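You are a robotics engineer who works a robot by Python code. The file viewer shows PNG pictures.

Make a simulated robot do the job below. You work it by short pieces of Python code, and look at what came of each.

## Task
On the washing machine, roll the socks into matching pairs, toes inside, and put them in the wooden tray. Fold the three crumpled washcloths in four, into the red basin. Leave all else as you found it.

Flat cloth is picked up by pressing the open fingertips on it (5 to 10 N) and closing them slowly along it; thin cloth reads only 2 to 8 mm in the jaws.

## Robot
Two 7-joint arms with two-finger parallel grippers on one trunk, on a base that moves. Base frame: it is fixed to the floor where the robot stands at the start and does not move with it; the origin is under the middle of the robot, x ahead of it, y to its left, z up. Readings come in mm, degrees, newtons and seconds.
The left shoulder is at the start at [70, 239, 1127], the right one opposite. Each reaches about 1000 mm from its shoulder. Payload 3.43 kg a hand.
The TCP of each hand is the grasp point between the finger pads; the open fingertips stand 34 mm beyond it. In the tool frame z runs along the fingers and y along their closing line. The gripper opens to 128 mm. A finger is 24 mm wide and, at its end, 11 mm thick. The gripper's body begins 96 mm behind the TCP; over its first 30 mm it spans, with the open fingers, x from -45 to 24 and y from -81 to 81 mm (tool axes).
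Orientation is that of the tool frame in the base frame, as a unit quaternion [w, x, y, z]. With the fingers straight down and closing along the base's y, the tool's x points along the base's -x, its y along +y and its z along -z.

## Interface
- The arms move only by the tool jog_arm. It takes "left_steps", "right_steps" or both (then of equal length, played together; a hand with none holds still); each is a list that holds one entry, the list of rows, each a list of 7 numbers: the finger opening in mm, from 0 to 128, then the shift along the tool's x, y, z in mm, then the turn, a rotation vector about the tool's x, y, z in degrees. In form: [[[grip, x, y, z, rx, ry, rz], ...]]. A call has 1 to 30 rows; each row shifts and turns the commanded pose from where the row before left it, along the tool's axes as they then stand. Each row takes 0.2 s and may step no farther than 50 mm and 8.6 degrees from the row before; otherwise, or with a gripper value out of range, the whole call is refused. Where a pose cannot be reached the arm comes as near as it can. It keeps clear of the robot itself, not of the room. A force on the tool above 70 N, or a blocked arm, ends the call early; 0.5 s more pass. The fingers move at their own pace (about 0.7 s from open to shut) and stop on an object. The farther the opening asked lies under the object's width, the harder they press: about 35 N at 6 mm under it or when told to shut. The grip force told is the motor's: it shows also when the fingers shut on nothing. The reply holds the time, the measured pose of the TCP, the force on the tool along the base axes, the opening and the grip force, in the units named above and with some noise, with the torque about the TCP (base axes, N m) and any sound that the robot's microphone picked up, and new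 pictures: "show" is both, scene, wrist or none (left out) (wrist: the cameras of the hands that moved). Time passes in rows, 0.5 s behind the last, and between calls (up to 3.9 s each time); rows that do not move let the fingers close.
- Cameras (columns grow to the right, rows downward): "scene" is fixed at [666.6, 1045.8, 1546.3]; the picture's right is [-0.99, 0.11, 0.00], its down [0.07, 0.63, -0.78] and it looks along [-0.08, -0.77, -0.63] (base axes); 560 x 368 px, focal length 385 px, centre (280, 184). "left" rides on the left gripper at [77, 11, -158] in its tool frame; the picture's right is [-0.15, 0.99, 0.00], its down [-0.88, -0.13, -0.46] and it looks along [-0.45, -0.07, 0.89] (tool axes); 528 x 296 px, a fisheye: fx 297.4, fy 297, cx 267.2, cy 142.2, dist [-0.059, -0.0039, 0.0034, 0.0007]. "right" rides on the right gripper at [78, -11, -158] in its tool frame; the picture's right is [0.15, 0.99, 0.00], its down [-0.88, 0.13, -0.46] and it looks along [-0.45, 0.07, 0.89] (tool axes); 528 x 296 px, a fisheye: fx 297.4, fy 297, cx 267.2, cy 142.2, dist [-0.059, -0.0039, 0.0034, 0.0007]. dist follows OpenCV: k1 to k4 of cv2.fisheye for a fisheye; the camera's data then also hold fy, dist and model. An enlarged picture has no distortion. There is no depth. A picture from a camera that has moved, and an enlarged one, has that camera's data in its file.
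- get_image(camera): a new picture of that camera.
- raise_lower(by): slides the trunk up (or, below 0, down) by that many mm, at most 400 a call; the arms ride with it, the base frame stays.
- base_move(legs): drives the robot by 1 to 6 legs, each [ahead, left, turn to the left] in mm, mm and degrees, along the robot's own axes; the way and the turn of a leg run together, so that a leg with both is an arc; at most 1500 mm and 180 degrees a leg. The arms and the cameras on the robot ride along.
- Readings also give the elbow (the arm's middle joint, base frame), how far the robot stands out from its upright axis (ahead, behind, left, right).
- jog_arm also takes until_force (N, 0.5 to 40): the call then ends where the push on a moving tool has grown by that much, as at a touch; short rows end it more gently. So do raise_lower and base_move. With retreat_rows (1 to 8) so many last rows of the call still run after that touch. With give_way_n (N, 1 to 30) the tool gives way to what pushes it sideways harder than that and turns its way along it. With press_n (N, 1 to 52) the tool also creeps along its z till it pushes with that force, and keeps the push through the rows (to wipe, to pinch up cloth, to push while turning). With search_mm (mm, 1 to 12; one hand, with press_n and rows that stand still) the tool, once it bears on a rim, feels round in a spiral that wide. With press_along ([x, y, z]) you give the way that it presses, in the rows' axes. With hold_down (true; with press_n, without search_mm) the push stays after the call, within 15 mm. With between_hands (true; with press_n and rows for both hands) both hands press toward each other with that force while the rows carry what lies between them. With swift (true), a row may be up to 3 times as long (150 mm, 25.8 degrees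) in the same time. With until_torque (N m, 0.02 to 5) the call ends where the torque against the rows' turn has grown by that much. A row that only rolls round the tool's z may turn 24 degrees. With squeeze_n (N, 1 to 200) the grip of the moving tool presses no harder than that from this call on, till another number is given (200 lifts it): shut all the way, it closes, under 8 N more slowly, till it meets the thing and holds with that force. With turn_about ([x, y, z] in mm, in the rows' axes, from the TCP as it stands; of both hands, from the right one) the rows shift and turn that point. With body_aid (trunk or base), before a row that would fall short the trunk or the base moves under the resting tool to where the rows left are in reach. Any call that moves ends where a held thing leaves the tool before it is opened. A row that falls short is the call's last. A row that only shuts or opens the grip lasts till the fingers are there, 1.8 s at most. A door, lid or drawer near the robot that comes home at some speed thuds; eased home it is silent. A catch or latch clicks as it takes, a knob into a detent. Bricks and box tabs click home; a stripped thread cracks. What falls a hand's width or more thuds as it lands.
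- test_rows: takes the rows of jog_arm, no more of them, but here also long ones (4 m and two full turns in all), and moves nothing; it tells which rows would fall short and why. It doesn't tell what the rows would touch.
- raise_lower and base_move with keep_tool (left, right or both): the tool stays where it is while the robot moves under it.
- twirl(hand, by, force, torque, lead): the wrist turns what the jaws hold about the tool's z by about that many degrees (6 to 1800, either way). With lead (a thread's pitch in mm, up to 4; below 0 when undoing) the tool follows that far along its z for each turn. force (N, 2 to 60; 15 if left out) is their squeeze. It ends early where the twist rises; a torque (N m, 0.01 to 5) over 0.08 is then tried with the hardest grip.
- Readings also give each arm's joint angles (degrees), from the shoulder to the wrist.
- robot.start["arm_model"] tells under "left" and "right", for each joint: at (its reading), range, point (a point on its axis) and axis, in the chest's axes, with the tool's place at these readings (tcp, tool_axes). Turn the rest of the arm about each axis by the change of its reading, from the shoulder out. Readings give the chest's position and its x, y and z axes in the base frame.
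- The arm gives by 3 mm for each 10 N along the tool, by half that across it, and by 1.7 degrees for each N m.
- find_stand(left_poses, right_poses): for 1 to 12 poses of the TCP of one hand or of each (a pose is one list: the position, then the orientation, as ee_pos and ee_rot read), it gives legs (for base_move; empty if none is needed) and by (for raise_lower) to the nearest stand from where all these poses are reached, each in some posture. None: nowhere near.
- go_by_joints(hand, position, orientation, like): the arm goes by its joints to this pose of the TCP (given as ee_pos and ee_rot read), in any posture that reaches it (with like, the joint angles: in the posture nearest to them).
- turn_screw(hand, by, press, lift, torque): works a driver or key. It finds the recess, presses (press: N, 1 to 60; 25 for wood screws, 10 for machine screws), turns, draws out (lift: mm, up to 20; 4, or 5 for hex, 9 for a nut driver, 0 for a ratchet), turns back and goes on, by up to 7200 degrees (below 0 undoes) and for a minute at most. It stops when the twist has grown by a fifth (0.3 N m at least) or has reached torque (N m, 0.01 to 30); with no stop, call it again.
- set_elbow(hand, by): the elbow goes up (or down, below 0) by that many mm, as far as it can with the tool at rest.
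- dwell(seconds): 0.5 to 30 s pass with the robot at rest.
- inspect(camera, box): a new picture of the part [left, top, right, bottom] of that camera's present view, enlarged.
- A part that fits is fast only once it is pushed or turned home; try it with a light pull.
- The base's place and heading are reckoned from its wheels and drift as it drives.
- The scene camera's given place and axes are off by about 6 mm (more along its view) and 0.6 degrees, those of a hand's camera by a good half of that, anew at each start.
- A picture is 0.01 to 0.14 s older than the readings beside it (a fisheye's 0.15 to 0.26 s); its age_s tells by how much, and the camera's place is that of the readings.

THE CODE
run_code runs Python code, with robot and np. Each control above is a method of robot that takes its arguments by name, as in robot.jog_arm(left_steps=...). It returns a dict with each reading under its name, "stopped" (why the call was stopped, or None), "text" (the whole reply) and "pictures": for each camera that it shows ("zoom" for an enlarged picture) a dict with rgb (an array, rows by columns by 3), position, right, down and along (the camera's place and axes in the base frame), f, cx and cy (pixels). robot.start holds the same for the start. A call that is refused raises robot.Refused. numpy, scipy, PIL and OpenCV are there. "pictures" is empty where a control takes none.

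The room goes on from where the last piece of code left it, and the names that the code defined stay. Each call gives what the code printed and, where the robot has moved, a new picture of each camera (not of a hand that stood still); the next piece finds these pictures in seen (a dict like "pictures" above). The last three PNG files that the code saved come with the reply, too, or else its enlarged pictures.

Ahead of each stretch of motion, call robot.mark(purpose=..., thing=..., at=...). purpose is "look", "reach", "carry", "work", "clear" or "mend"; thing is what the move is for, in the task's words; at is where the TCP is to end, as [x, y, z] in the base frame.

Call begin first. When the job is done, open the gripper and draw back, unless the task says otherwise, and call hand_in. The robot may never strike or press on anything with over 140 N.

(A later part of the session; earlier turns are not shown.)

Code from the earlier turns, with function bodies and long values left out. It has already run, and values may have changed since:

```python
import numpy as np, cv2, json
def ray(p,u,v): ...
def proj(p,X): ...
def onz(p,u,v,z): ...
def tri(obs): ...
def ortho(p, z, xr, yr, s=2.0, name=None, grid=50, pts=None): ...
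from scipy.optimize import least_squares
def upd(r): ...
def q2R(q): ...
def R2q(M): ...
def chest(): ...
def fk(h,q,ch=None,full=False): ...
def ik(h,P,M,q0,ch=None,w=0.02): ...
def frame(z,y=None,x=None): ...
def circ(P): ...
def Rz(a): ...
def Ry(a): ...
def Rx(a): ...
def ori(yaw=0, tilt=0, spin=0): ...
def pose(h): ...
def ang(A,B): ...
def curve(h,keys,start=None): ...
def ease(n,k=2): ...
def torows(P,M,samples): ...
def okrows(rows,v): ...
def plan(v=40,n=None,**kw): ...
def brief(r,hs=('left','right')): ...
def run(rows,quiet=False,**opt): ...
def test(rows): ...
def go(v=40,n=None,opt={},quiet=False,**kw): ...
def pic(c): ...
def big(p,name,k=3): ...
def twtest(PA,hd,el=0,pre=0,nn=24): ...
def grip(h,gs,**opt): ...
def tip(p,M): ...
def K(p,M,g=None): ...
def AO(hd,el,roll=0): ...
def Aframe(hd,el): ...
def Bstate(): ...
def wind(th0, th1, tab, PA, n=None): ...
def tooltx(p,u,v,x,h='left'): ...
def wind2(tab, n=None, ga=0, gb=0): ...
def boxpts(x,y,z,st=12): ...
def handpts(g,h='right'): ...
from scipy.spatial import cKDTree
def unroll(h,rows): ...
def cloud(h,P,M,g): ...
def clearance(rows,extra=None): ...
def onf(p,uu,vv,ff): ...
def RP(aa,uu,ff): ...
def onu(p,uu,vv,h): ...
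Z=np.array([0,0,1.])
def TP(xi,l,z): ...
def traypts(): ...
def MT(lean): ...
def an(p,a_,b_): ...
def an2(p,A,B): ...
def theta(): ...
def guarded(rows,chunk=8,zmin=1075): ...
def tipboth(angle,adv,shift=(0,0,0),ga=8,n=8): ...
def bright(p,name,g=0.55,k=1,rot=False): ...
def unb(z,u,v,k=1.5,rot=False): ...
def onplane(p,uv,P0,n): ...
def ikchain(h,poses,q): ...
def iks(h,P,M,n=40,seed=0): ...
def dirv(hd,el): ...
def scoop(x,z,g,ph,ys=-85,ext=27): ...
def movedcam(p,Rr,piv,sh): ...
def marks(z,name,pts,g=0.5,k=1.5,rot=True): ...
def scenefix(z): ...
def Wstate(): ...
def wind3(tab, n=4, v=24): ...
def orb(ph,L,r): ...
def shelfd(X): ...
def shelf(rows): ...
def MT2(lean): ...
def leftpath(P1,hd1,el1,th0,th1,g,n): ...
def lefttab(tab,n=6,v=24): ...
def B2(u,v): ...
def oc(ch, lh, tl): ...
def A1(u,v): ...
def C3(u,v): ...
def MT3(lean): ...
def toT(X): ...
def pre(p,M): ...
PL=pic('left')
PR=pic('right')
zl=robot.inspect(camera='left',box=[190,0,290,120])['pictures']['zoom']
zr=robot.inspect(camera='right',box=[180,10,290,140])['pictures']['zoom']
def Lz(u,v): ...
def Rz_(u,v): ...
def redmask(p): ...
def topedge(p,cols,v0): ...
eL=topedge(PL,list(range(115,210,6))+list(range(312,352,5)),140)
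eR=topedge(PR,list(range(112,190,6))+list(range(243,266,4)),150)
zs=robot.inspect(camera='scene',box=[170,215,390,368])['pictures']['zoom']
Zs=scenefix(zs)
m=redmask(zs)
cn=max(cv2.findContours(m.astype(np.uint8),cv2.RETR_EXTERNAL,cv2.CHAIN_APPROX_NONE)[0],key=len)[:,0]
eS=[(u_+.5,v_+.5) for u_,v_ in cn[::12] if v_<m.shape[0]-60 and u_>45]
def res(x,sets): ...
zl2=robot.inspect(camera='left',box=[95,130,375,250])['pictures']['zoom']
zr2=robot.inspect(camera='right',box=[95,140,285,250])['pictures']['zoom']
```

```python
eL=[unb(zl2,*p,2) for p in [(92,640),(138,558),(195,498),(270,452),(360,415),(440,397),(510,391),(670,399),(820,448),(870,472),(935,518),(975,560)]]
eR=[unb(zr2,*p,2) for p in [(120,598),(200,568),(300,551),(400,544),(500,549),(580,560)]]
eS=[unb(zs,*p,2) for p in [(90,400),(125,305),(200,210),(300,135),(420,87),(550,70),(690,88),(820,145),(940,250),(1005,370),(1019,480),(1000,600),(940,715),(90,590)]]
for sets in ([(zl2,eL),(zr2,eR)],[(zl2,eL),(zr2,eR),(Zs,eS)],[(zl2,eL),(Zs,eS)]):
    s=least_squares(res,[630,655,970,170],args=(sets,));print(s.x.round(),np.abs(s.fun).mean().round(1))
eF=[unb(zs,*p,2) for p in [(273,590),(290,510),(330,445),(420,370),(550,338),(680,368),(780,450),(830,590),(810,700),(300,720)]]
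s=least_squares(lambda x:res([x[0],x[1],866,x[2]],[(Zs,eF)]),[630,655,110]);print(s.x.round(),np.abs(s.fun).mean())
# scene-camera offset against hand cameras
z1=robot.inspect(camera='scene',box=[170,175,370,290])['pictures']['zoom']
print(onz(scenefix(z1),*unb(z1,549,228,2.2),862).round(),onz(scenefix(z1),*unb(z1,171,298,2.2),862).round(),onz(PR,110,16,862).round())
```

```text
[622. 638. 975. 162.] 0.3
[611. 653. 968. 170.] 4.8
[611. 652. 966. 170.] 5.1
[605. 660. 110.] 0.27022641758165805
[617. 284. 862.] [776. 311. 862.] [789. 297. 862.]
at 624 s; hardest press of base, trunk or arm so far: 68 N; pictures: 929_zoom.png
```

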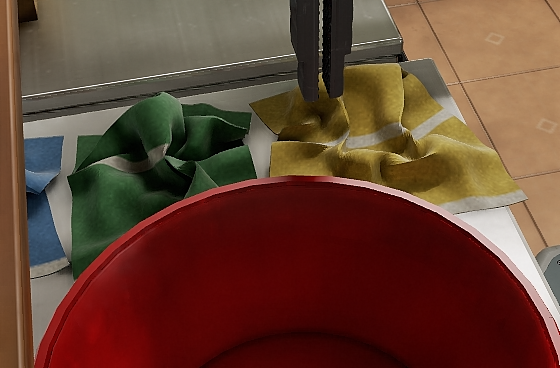

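```python
BC=np.array([620,645.]);th_=np.linspace(0,2*np.pi,90)
BASIN=np.vstack([np.c_[BC[0]+R_*np.cos(th_),BC[1]+R_*np.sin(th_),np.full(90,z_)] for R_,z_ in [(168,975),(156,975),(150,950),(140,925),(127,895),(112,868)]])
def basinclear(rows): return {h:[round(cKDTree(BASIN).query(cloud(h,*u_))[0].min()) for u_ in unroll(h,x)] for h,x in rows.items()}
MLw=oc(190,-90,1);MRw=oc(199,109,13)
rows=plan(30,left=[K((592,438,915),MLw,25),K((594,439,872),MLw,25)],right=[K((598,283,915),MRw,24),K((599.5,286,874),MRw,24)])
print(clearance(rows),basinclear(rows),shelf(rows));test(rows)
robot.mark(purpose='reach',thing='yellow washcloth',at=[594,440,896])
r=run(rows)
zl=robot.inspect(camera='left',box=[200,40,330,160])['pictures']['zoom'];bright(zl,'c.png',0.7,1.3)
zr=robot.inspect(camera='right',box=[200,40,330,160])['pictures']['zoom'];bright(zr,'b.png',0.7,1.3)
```

```text
[(55, None, 991), (47, None, 969), (37, None, 937), (29, None, 904), (28, None, 882), (28, None, 871)] {'left': [36, 30, 23, 20, 19, 19], 'right': [187, 182, 181, 171, 162, 159]} {'left': [133, 133, 132, 137, 146, 151], 'right': [140, 136, 132, 139, 149, 156]}
every row is in reach
t=626.2 stopped=None
 left: pos [594.8, 439.6, 906.3] F [1.0, -0.6, -0.2] grip 24.8/0.0 q [112.6, 27.5, -119.1, 106.3, -74.5, 66.8, -15.3]
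 right: pos [602.1, 277.6, 907.0] F [0.3, 0.5, 0.4] grip 25.4/0.0 q [120.4, 17.6, -131.9, 104.4, -54.3, 45.1, 138.4]
  >> left joints allow a turn about the tool's z of: [160.0, -200.0] | right joints allow a turn about the tool's z of: [50.0, -320.0] | hardest press of base, trunk or arm so far: 68 N | stops so far: 2
at 626 s; hardest press of base, trunk or arm so far: 68 N; pictures: scene, right, left, c.png, b.png
```

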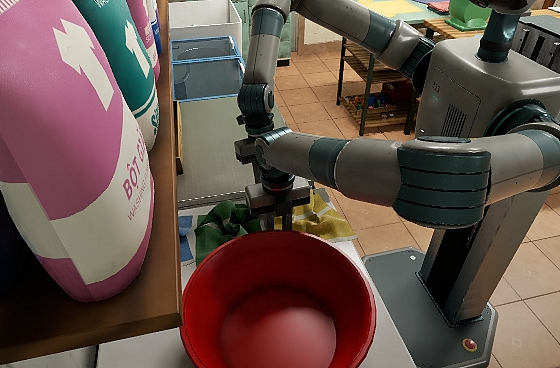

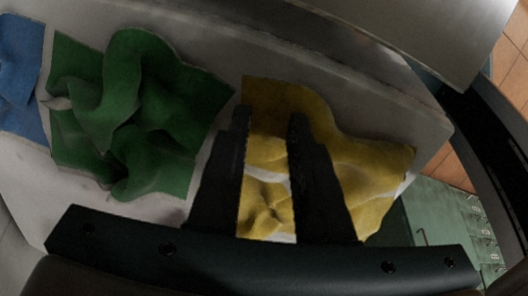

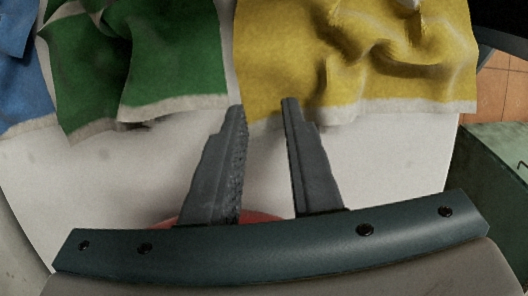

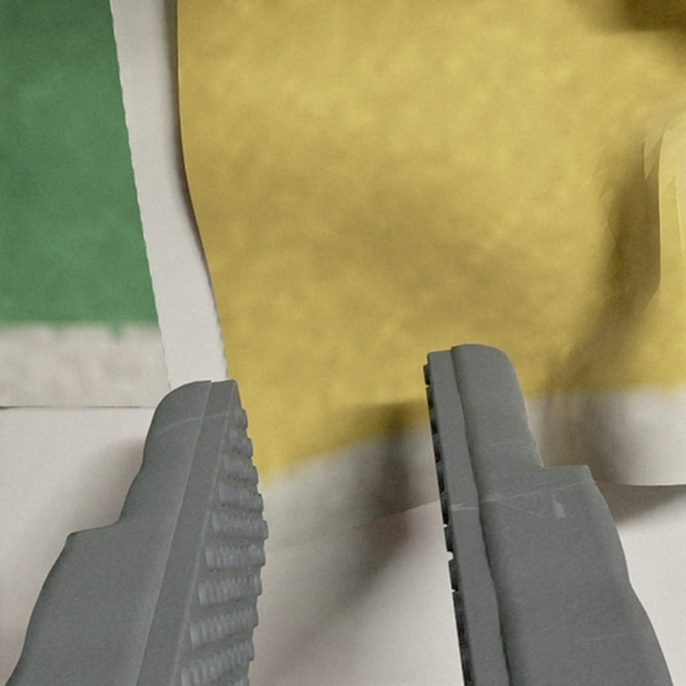

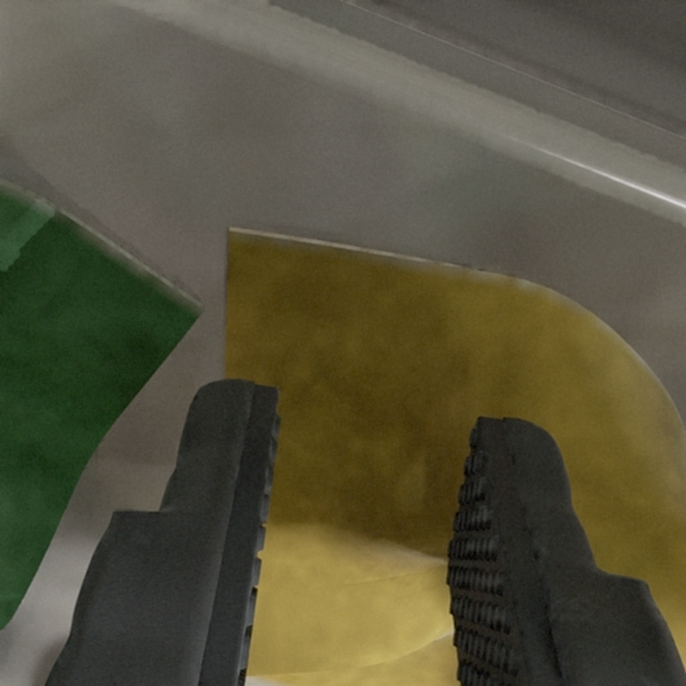

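```python
r=run({'left':[[25,0,3,3,0,0,0],[25,0,2,3,0,0,0]],'right':[[24,4,1,3,0,0,0],[24,3,1,3,0,0,0]]},quiet=True)
gs=(25,25,25,25,20,15,10,0)
r=run({h:[[g,0,0,0,0,0,0] for g in gs] for h in('left','right')},press_n=6,squeeze_n=25)
zl=robot.inspect(camera='left',box=[200,40,330,160])['pictures']['zoom'];bright(zl,'c.png',0.7,1.3)
zr=robot.inspect(camera='right',box=[200,40,330,160])['pictures']['zoom'];bright(zr,'b.png',0.7,1.3)
```

```text
t=629.4 stopped=None
 left: pos [590.1, 438.1, 885.5] F [0.7, 0.8, 6.5] grip 0.0/27.2 q [110.8, 27.2, -119.8, 107.0, -76.8, 65.4, -13.7]
 right: pos [601.2, 275.0, 887.5] F [0.6, -0.9, 6.6] grip 0.0/27.7 q [119.0, 17.1, -133.4, 104.7, -56.2, 42.9, 139.1]
  >> left joints allow a turn about the tool's z of: [160.0, -200.0] | right joints allow a turn about the tool's z of: [50.0, -320.0] | hardest press of base, trunk or arm so far: 68 N | stops so far: 2
at 629 s; hardest press of base, trunk or arm so far: 68 N; pictures: scene, right, left, c.png, b.png
```

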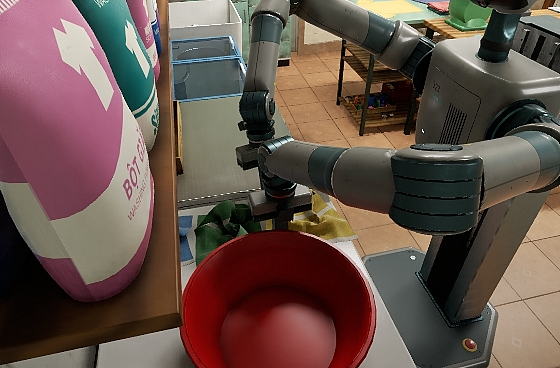

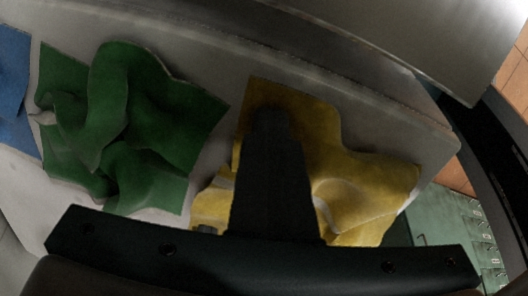

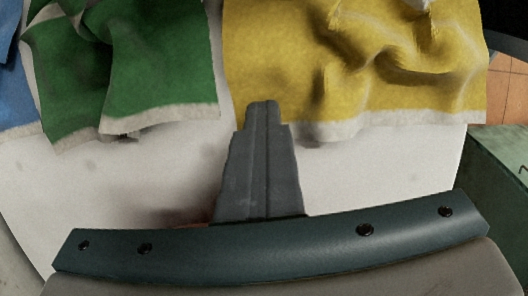

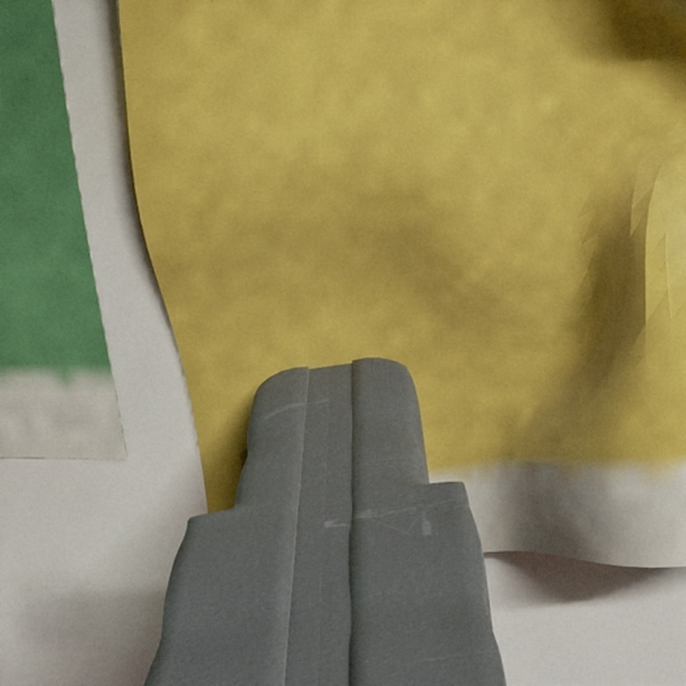

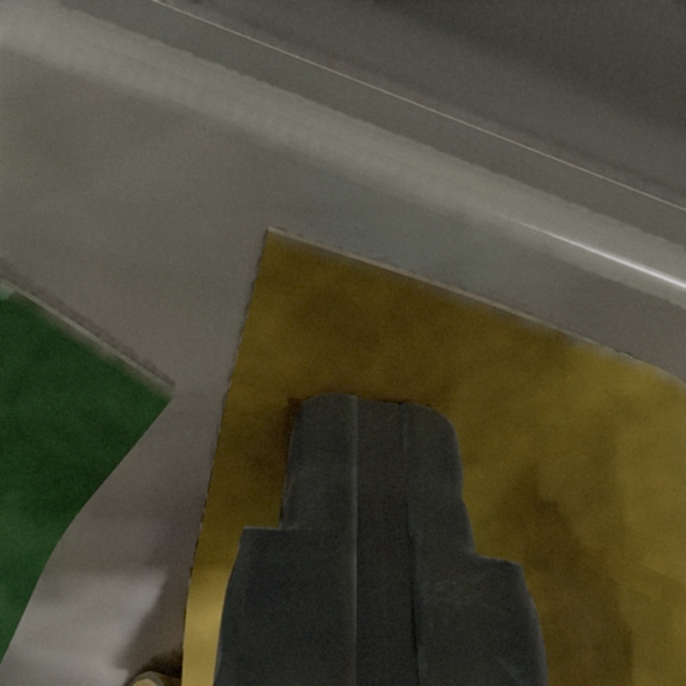

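```python
robot.mark(purpose='mend',thing='yellow washcloth',at=[586,440,885])
r=run({'left':[[0,0,0,-5,0,0,0],[36,-2,3,-1,0,0,0],[36,-1,3,0,0,0,0],[36,0,0,3,0,0,0]],'right':[[0,0,0,-5,0,0,0],[36,7,1,-3,0,0,0],[36,6,1,-1,0,0,0],[36,0,0,3,0,0,0]]})
r=run({h:[[36,0,0,0,0,0,0]]*6 for h in('left','right')},press_n=7)
zl=robot.inspect(camera='left',box=[200,40,330,160])['pictures']['zoom'];bright(zl,'c.png',0.7,1.3)
zr=robot.inspect(camera='right',box=[200,40,330,160])['pictures']['zoom'];bright(zr,'b.png',0.7,1.3)
```

```text
t=630.6 stopped=None
 left: pos [583.4, 440.2, 885.9] F [1.8, -0.4, 0.3] grip 36.0/0.0 q [111.2, 27.9, -119.8, 108.7, -77.1, 65.3, -13.3]
 right: pos [603.6, 261.1, 887.6] F [-0.2, 1.5, 1.0] grip 36.0/0.1 q [117.6, 20.4, -130.9, 105.5, -59.6, 45.7, 140.3]
  >> left joints allow a turn about the tool's z of: [160.0, -200.0] | right joints allow a turn about the tool's z of: [50.0, -320.0] | hardest press of base, trunk or arm so far: 68 N | stops so far: 2
t=632.0 stopped=None
 left: pos [583.2, 440.0, 885.5] F [0.6, -0.3, 6.6] grip 36.0/0.1 q [111.1, 27.8, -119.8, 108.5, -77.3, 65.4, -13.3]
 right: pos [603.6, 261.3, 887.2] F [-0.1, 1.0, 7.0] grip 36.0/0.4 q [117.4, 20.2, -130.9, 105.1, -59.3, 45.9, 140.0]
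  >> left joints allow a turn about the tool's z of: [160.0, -200.0] | right joints allow a turn about the tool's z of: [50.0, -320.0] | hardest press of base, trunk or arm so far: 68 N | stops so far: 2
at 632 s; hardest press of base, trunk or arm so far: 68 N; pictures: scene, right, left, c.png, b.png
```

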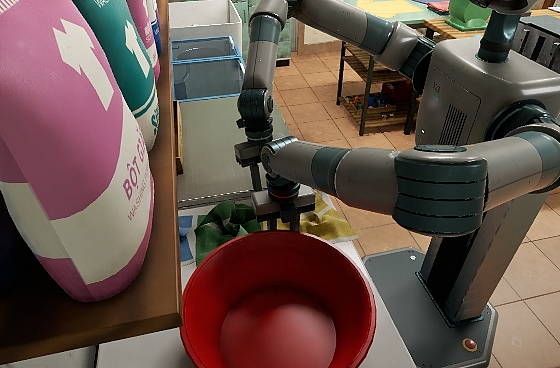

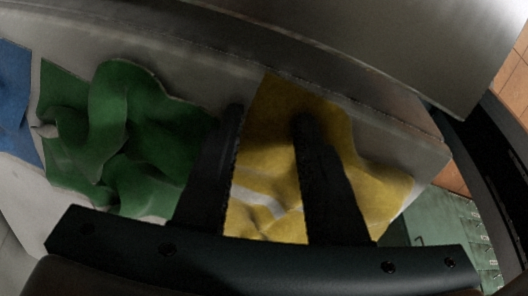

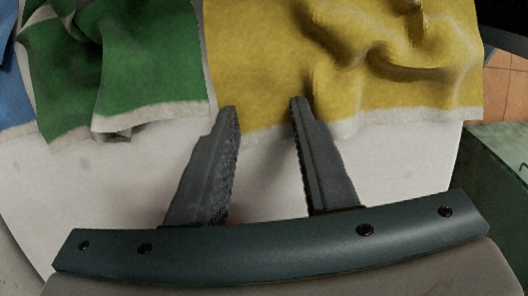

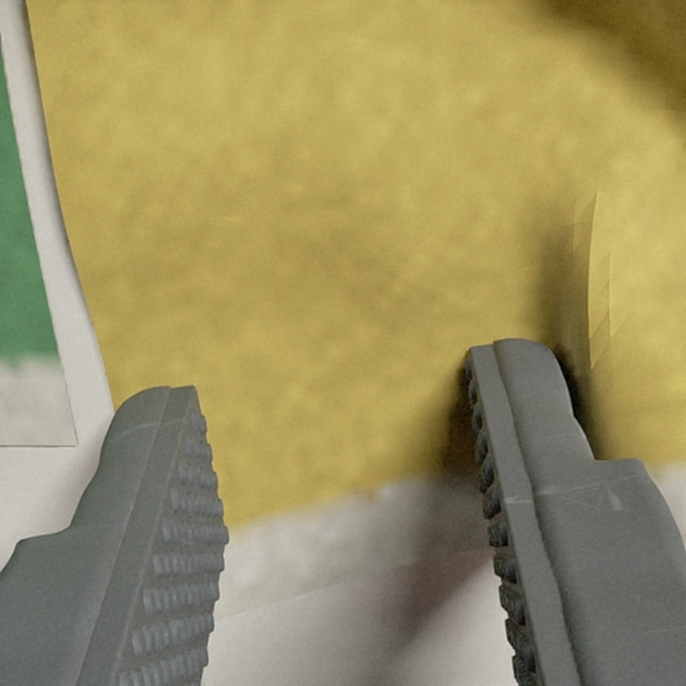

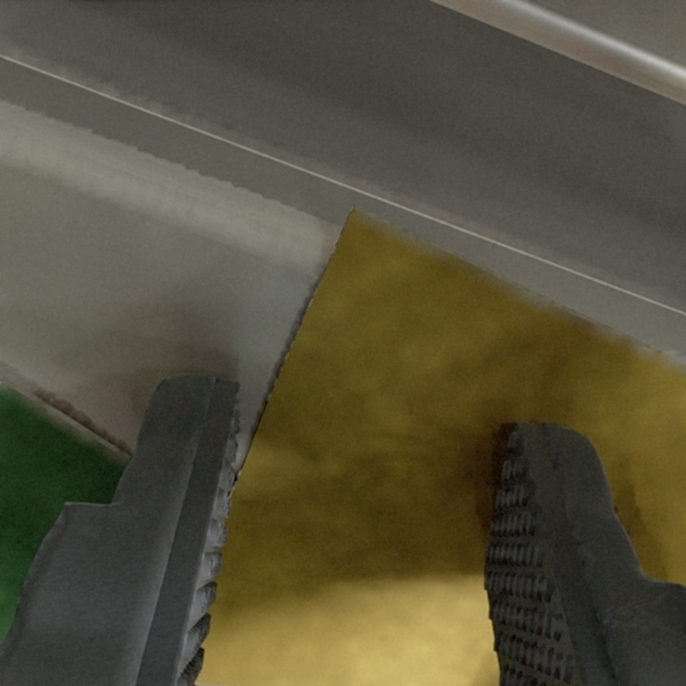

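```python
gs=(32,27,22,17,12,0,0)
r=run({h:[[g,0,0,0,0,0,0] for g in gs] for h in('left','right')},press_n=7,squeeze_n=25)
zl=robot.inspect(camera='left',box=[200,40,330,160])['pictures']['zoom'];bright(zl,'c.png',0.7,1.3)
zr=robot.inspect(camera='right',box=[200,40,330,160])['pictures']['zoom'];bright(zr,'b.png',0.6,1.3)
```

```text
t=636.2 stopped=None
 left: pos [583.8, 439.6, 885.4] F [0.7, -1.1, 7.8] grip 2.6/21.3 q [110.9, 27.7, -119.7, 108.3, -77.3, 65.5, -12.8]
 right: pos [603.1, 262.1, 887.3] F [-0.6, 1.3, 7.5] grip 2.6/21.8 q [117.4, 20.3, -130.8, 105.1, -59.4, 45.8, 139.9]
  >> left joints allow a turn about the tool's z of: [160.0, -200.0] | right joints allow a turn about the tool's z of: [50.0, -320.0] | hardest press of base, trunk or arm so far: 68 N | stops so far: 2
at 636 s; hardest press of base, trunk or arm so far: 68 N; pictures: scene, right, left, c.png, b.png
```

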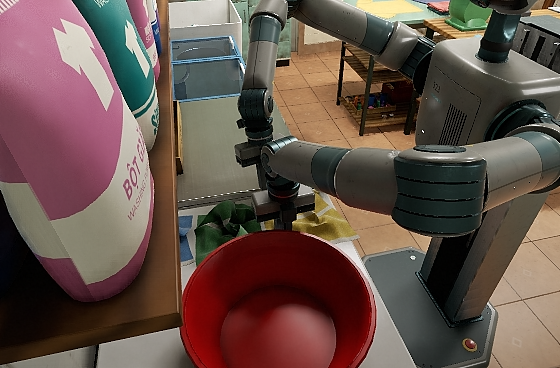

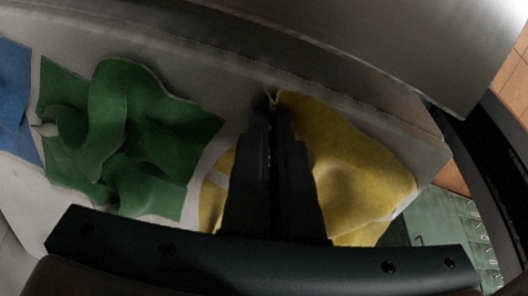

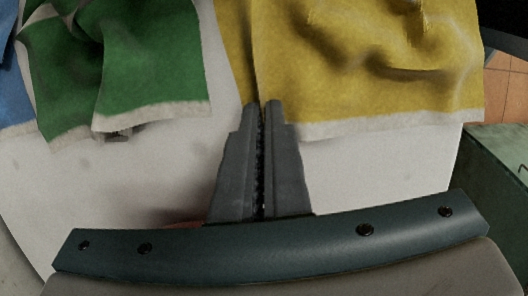

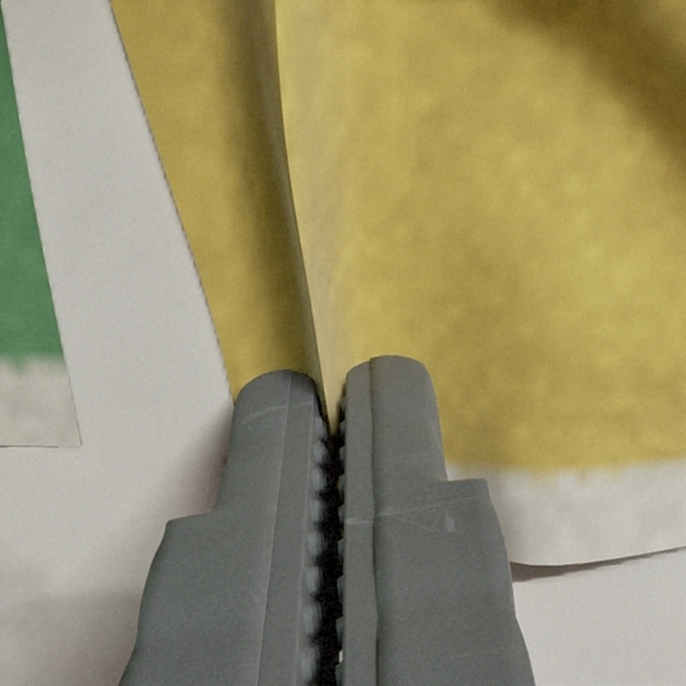

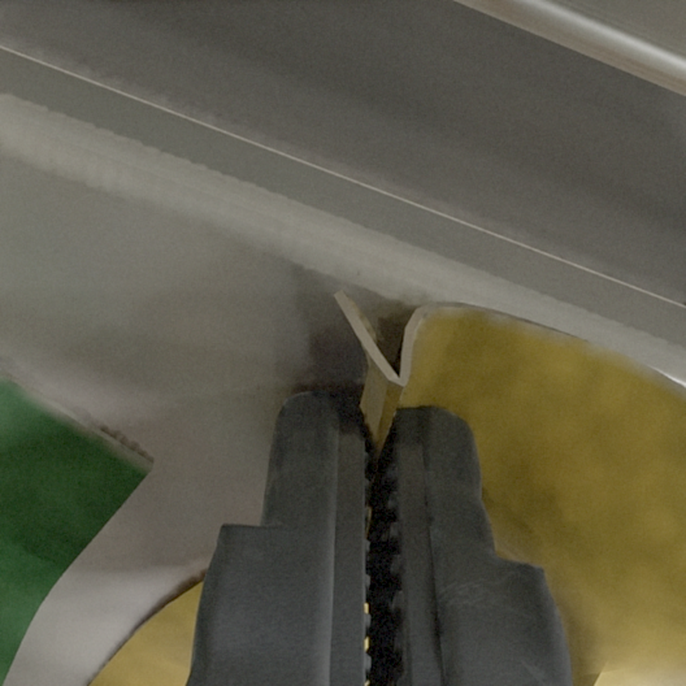

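```python
def WO(fwd,side=0,ch=186):
    # fingers down, camera on the right; lean forward by fwd, toward the left by side
    e=dirv(ch-180,0);l_=dirv(ch-90,0)
    z=-Z*np.cos(np.radians(fwd))+e*np.sin(np.radians(fwd));z=z*np.cos(np.radians(side))+l_*np.sin(np.radians(side))
    return frame(z,y=-e)
def both(keys,v=30):
    # keys: (centre, separation, heading, fwd lean, left side lean, right side lean, gl, gr)
    L=[];R=[]
    for c,s,hd,fw,sl,sr,g in keys:
        l_=dirv(hd+90,0);c=np.array(c,float)
        L.append(K(c+l_*s/2,WO(fw,sl,hd+180),g));R.append(K(c-l_*s/2,WO(fw,sr,hd+180),g))
    return plan(v,left=L,right=R)
rows=both([((578,350,915),175,8,2,0,13,0),((555,325,1020),182,7,8,0,12,0),((555,235,1150),190,6,15,-2,10,0),((580,50,1175),195,6,18,-4,8,0)])
print(len(rows['left']),clearance(rows),shelf(rows),basinclear(rows));test(rows)
robot.mark(purpose='carry',thing='yellow washcloth',at=[560,147,1207])
r=run(rows)
z1=robot.inspect(camera='scene',box=[220,20,330,170])['pictures']['zoom'];bright(z1,'a.png',0.6,2)
PL=pic('left');bright(PL,'l.png',0.7,2);PR=pic('right');bright(PR,'r.png',0.7,2)
```

```text
18 [(47, None, 861), (51, None, 882), (53, None, 913), (55, None, 943), (56, None, 974), (57, None, 1005), (59, None, 1034), (61, None, 1067), (62, None, 1099), (63, None, 1126), (64, None, 1143), (66, None, 1151), (67, None, 1157), (68, None, 1162), (68, None, 1166), (68, None, 1169), (68, None, 1170), (69, None, 1170)] {'left': [170, 169, 173, 184, 193, 195, 192, 188, 187, 190, 195, 199, 202, 203, 203, 203, 203, 203], 'right': [168, 167, 171, 184, 188, 193, 190, 189, 189, 194, 200, 204, 206, 207, 208, 207, 207, 207]} {'left': [17, 25, 29, 37, 45, 63, 89, 123, 160, 194, 221, 242, 264, 289, 316, 346, 367, 378], 'right': [176, 188, 209, 209, 218, 232, 250, 277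, 307, 339, 367, 393, 420, 450, 482, 516, 539, 551]}
every row is in reach
t=640.3 stopped=None
 left: pos [556.6, 145.6, 1205.9] F [2.8, -9.3, -1.6] grip 2.6/21.0 q [137.1, -2.8, -99.2, 85.5, -59.4, 78.2, -5.4]
 right: pos [579.7, -54.4, 1203.1] F [-1.4, 8.5, 1.4] grip 2.6/21.2 q [150.2, 62.9, -117.7, 109.7, -62.9, 88.2, 135.9]
  >> left joints allow a turn about the tool's z of: [170.0, -200.0] | right joints allow a turn about the tool's z of: [40.0, -310.0] | hardest press of base, trunk or arm so far: 68 N | stops so far: 2
at 641 s; hardest press of base, trunk or arm so far: 68 N; pictures: scene, right, left, a.png, l.png, r.png
```

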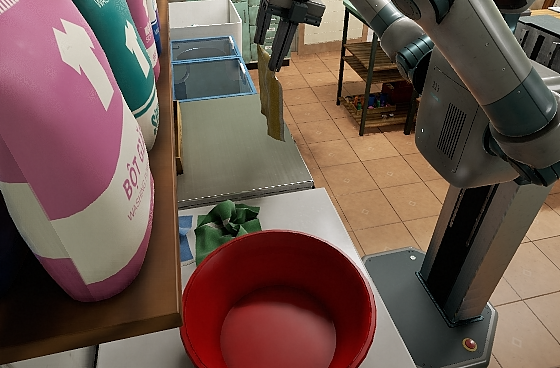

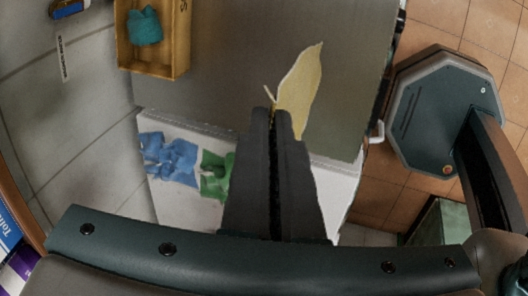

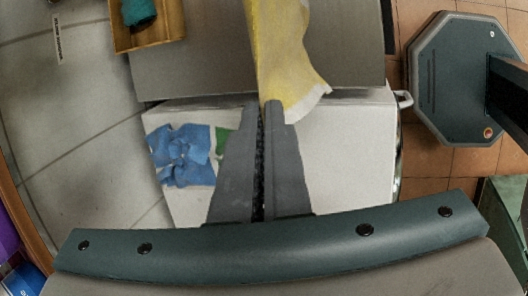

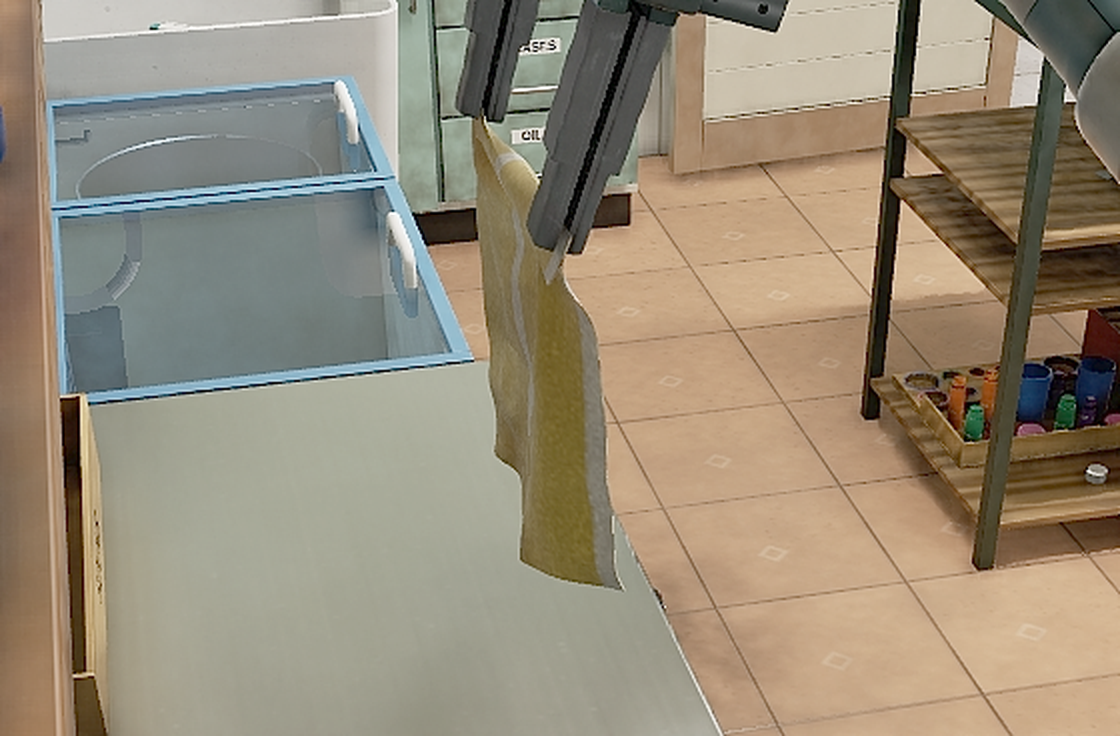

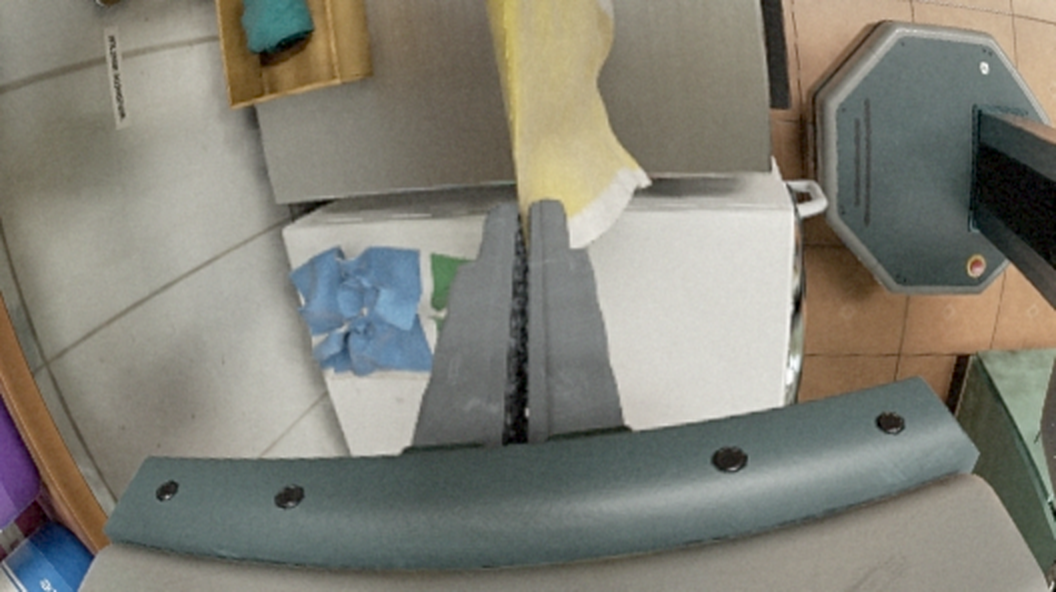

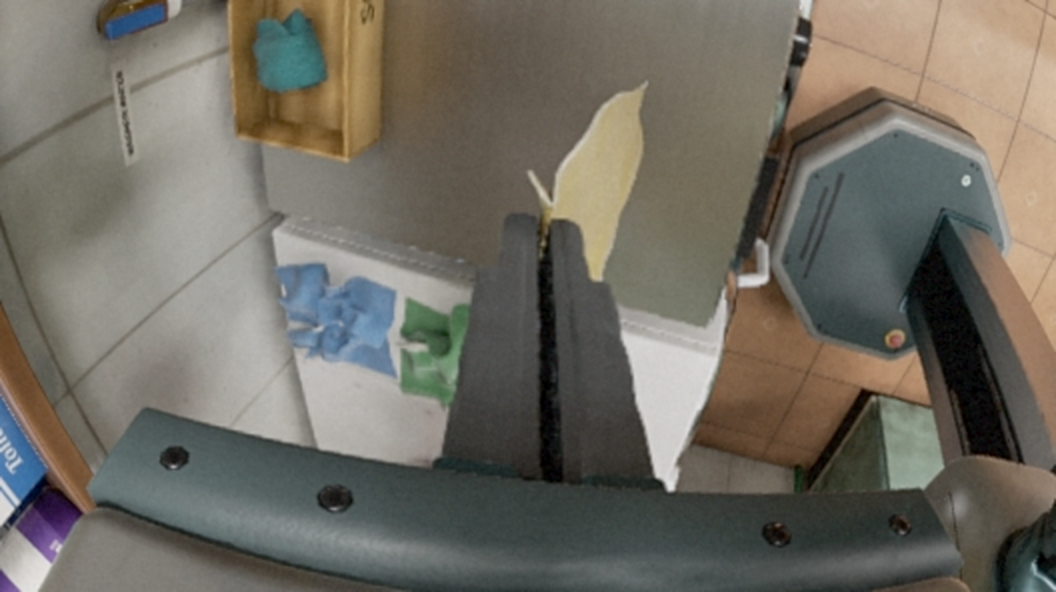

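```python
def scenefix2(z):
    q=dict(z);q['position']=np.array(z['position'])+np.array([-13.5,0,1.5]);return q
Z1=scenefix2(z1)
print('LB',tri([(Z1,*unb(z1,621,589,2)),(PL,325,92)]))
print('RB',tri([(Z1,*unb(z1,496,453,2)),(PR,323.5,41)]))
for h in('left','right'):
    P,M=pose(h);t=P+34*M[:,2];print(h,t.round(),proj(Z1,t)*2)
print(onz(Z1,*unb(z1,88,398,2),914))
```

```text
LB (array([544.6, 173. , 986.2]), [6.8, 6.8])
RB (array([587.6, -52. , 949.5]), [3.8, 3.8])
left [ 567.  144. 1174.] [559.7544969  238.95930755]
right [ 589.  -48. 1171.] [488.82592843 112.58940009]
[ 875.18571315 -231.46180022  914.        ]
at 641 s; hardest press of base, trunk or arm so far: 68 N; pictures: none, as the robot has not moved
```

```python
def FP(x,z,y=45): # point on the fold lane
    return (x,y+(x-600)*np.tan(np.radians(6)),z)
keys=[(FP(562,1110),190,6,16,-3,7,0),(FP(562,1058),190,6,14,-3,7,0),(FP(600,1015),190,6,12,-3,7,0),(FP(675,950),190,6,10,-3,7,0),(FP(745,895),190,6,10,-3,7,0)]
rows=both(keys,26)
print(len(rows['left']),[c[0] for c in clearance(rows)],shelf(rows));test(rows)
robot.mark(purpose='work',thing='yellow washcloth',at=[729,155,928])
r=run(rows)
z1=robot.inspect(camera='scene',box=[185,95,325,190])['pictures']['zoom'];bright(z1,'a.png',0.6,2)
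PL=pic('left');bright(PL,'l.png',0.7,2);PR=pic('right');bright(PR,'r.png',0.7,2)
```

```text
15 [70, 65, 60, 58, 58, 59, 59, 59, 59, 59, 59, 59, 59, 59, 59] {'left': [207, 213, 217, 219, 224, 217, 200, 188, 172, 159, 142, 128, 112, 102, 99], 'right': [210, 216, 221, 222, 226, 218, 201, 189, 172, 159, 146, 131, 114, 104, 100]}
every row is in reach
t=646.6 stopped=None
 left: pos [730.2, 157.5, 929.2] F [2.4, -9.0, -1.0] grip 2.6/21.6 q [106.8, -10.8, -114.1, 61.6, -70.1, 68.0, -21.5]
 right: pos [751.7, -41.7, 930.5] F [-1.7, 7.4, 1.1] grip 2.6/21.8 q [114.6, 51.1, -122.8, 90.6, -74.7, 64.4, 124.1]
  >> left joints allow a turn about the tool's z of: [150.0, -200.0] | right joints allow a turn about the tool's z of: [50.0, -290.0] | hardest press of base, trunk or arm so far: 68 N | stops so far: 2
at 647 s; hardest press of base, trunk or arm so far: 68 N; pictures: scene, right, left, a.png, l.png, r.png
```

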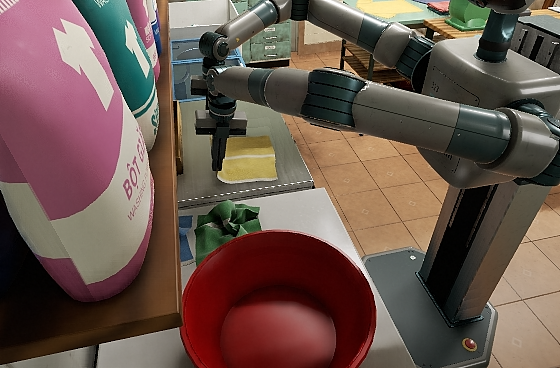

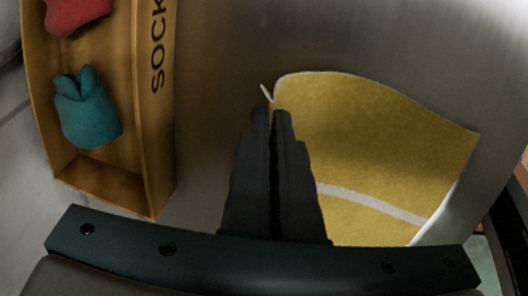

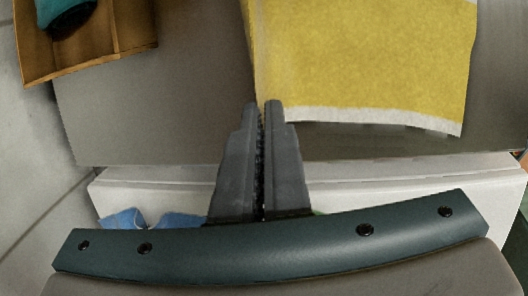

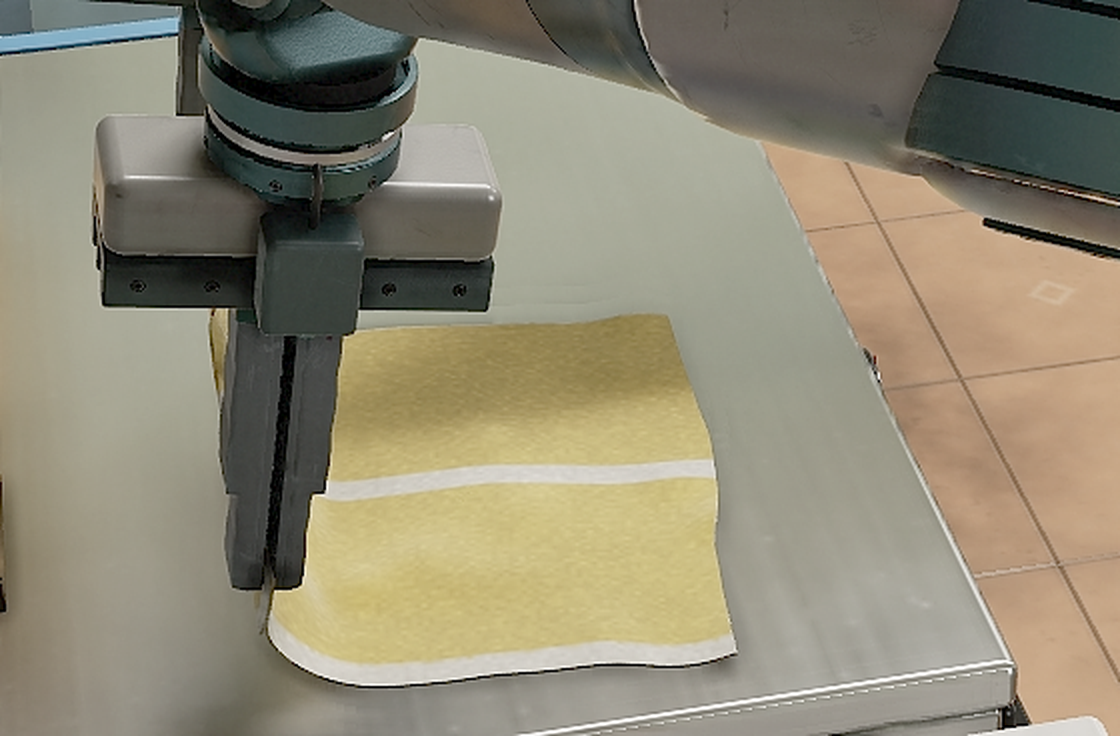

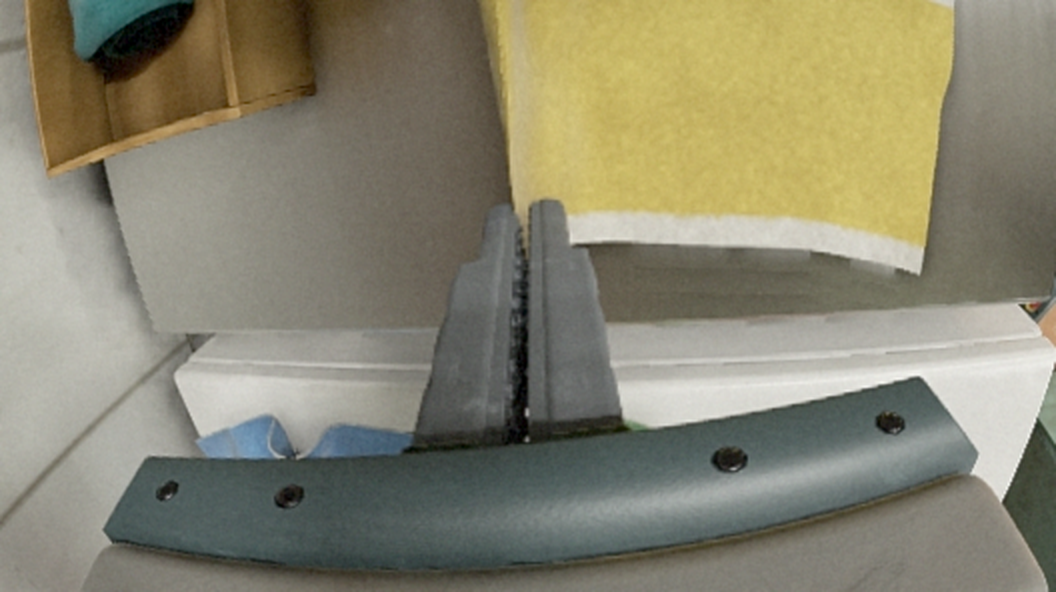

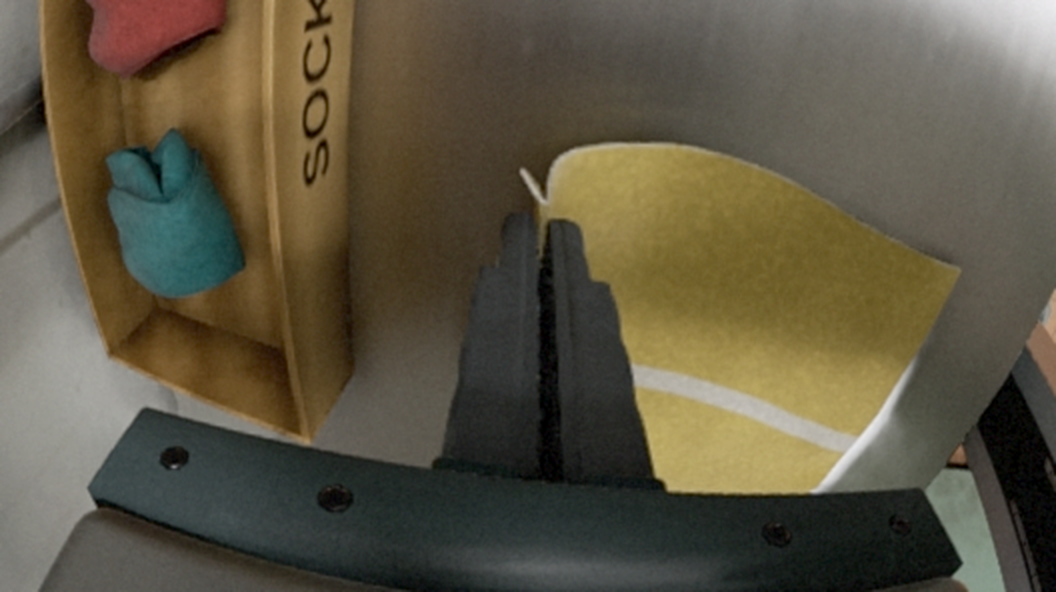

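```python
Z1=scenefix2(z1)
print('LB',onz(PL,460,137,852).round(),onz(Z1,*unb(z1,737,653,2),852).round())
print('RB',onz(PR,480.5,134,852).round(),onz(Z1,*unb(z1,668,315,2),852).round())
print('left edge',onz(PL,300,122,852).round(),onz(PL,380,124,852).round(),onz(Z1,*unb(z1,380,686,2),852).round())
print('right edge',onz(PR,330,71,852).round(),onz(PR,400,94,852).round(),onz(Z1,*unb(z1,400,327,2),852).round())
for h in('left','right'):
    P,M=pose(h);t=P+34*M[:,2];print(h,t.round(),proj(Z1,t)*2)
print('R corner',tri([(PR,260.5,84.5),(Z1,*unb(z1,210,315,2))]))
```

```text
LB [565. 180. 852.] [564. 173. 852.]
RB [561. -66. 852.] [569. -67. 852.]
left edge [716. 175. 852.] [647. 173. 852.] [698. 178. 852.]
right edge [722. -67. 852.] [660. -69. 852.] [686. -70. 852.]
left [736. 156. 896.] [263.64764726 562.69283935]
right [757. -37. 897.] [220.77246633 286.31329547]
R corner (array([767.3, -49.2, 876.6]), [2.8, 2.8])
at 647 s; hardest press of base, trunk or arm so far: 68 N; pictures: none, as the robot has not moved
```

```python
rows=plan(22,left=[K((702,154,916),WO(14,-3,183),0),K((652,154,903),WO(20,-3,179),0),K((605,154,870),WO(25,-3,176),0)],
 right=[K((712,-34,920),WO(14,7,183),0),K((647,-34,906),WO(20,6,179),0),K((589,-34,870),WO(25,5,176),0)])
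print(len(rows['left']),[c[0] for c in clearance(rows)]);test(rows)
robot.mark(purpose='work',thing='yellow washcloth',at=[591,156,901])
r=run(rows)
z1=robot.inspect(camera='scene',box=[205,115,305,195])['pictures']['zoom'];bright(z1,'a.png',0.6,2)
zl=robot.inspect(camera='left',box=[130,0,400,200])['pictures']['zoom'];bright(zl,'c.png',0.7,1.5)
zr=robot.inspect(camera='right',box=[130,0,400,200])['pictures']['zoom'];bright(zr,'b.png',0.6,1.5)
```

```text
10 [62, 59, 57, 55, 54, 53, 52, 51, 51, 51]
every row is in reach
t=649.1 stopped=None
 left: pos [590.6, 157.6, 900.2] F [2.3, -7.4, -1.0] grip 2.6/21.4 q [119.8, -9.5, -122.4, 104.7, -97.0, 50.0, 18.0]
 right: pos [575.7, -37.9, 899.5] F [0.5, 4.5, 1.2] grip 2.6/21.4 q [111.8, 70.9, -118.4, 137.2, -115.6, 69.9, 172.5]
  >> left joints allow a turn about the tool's z of: [190.0, -160.0] | right joints allow a turn about the tool's z of: [0.0, -350.0] | hardest press of base, trunk or arm so far: 68 N | stops so far: 2
at 649 s; hardest press of base, trunk or arm so far: 68 N; pictures: scene, right, left, a.png, c.png, b.png
```

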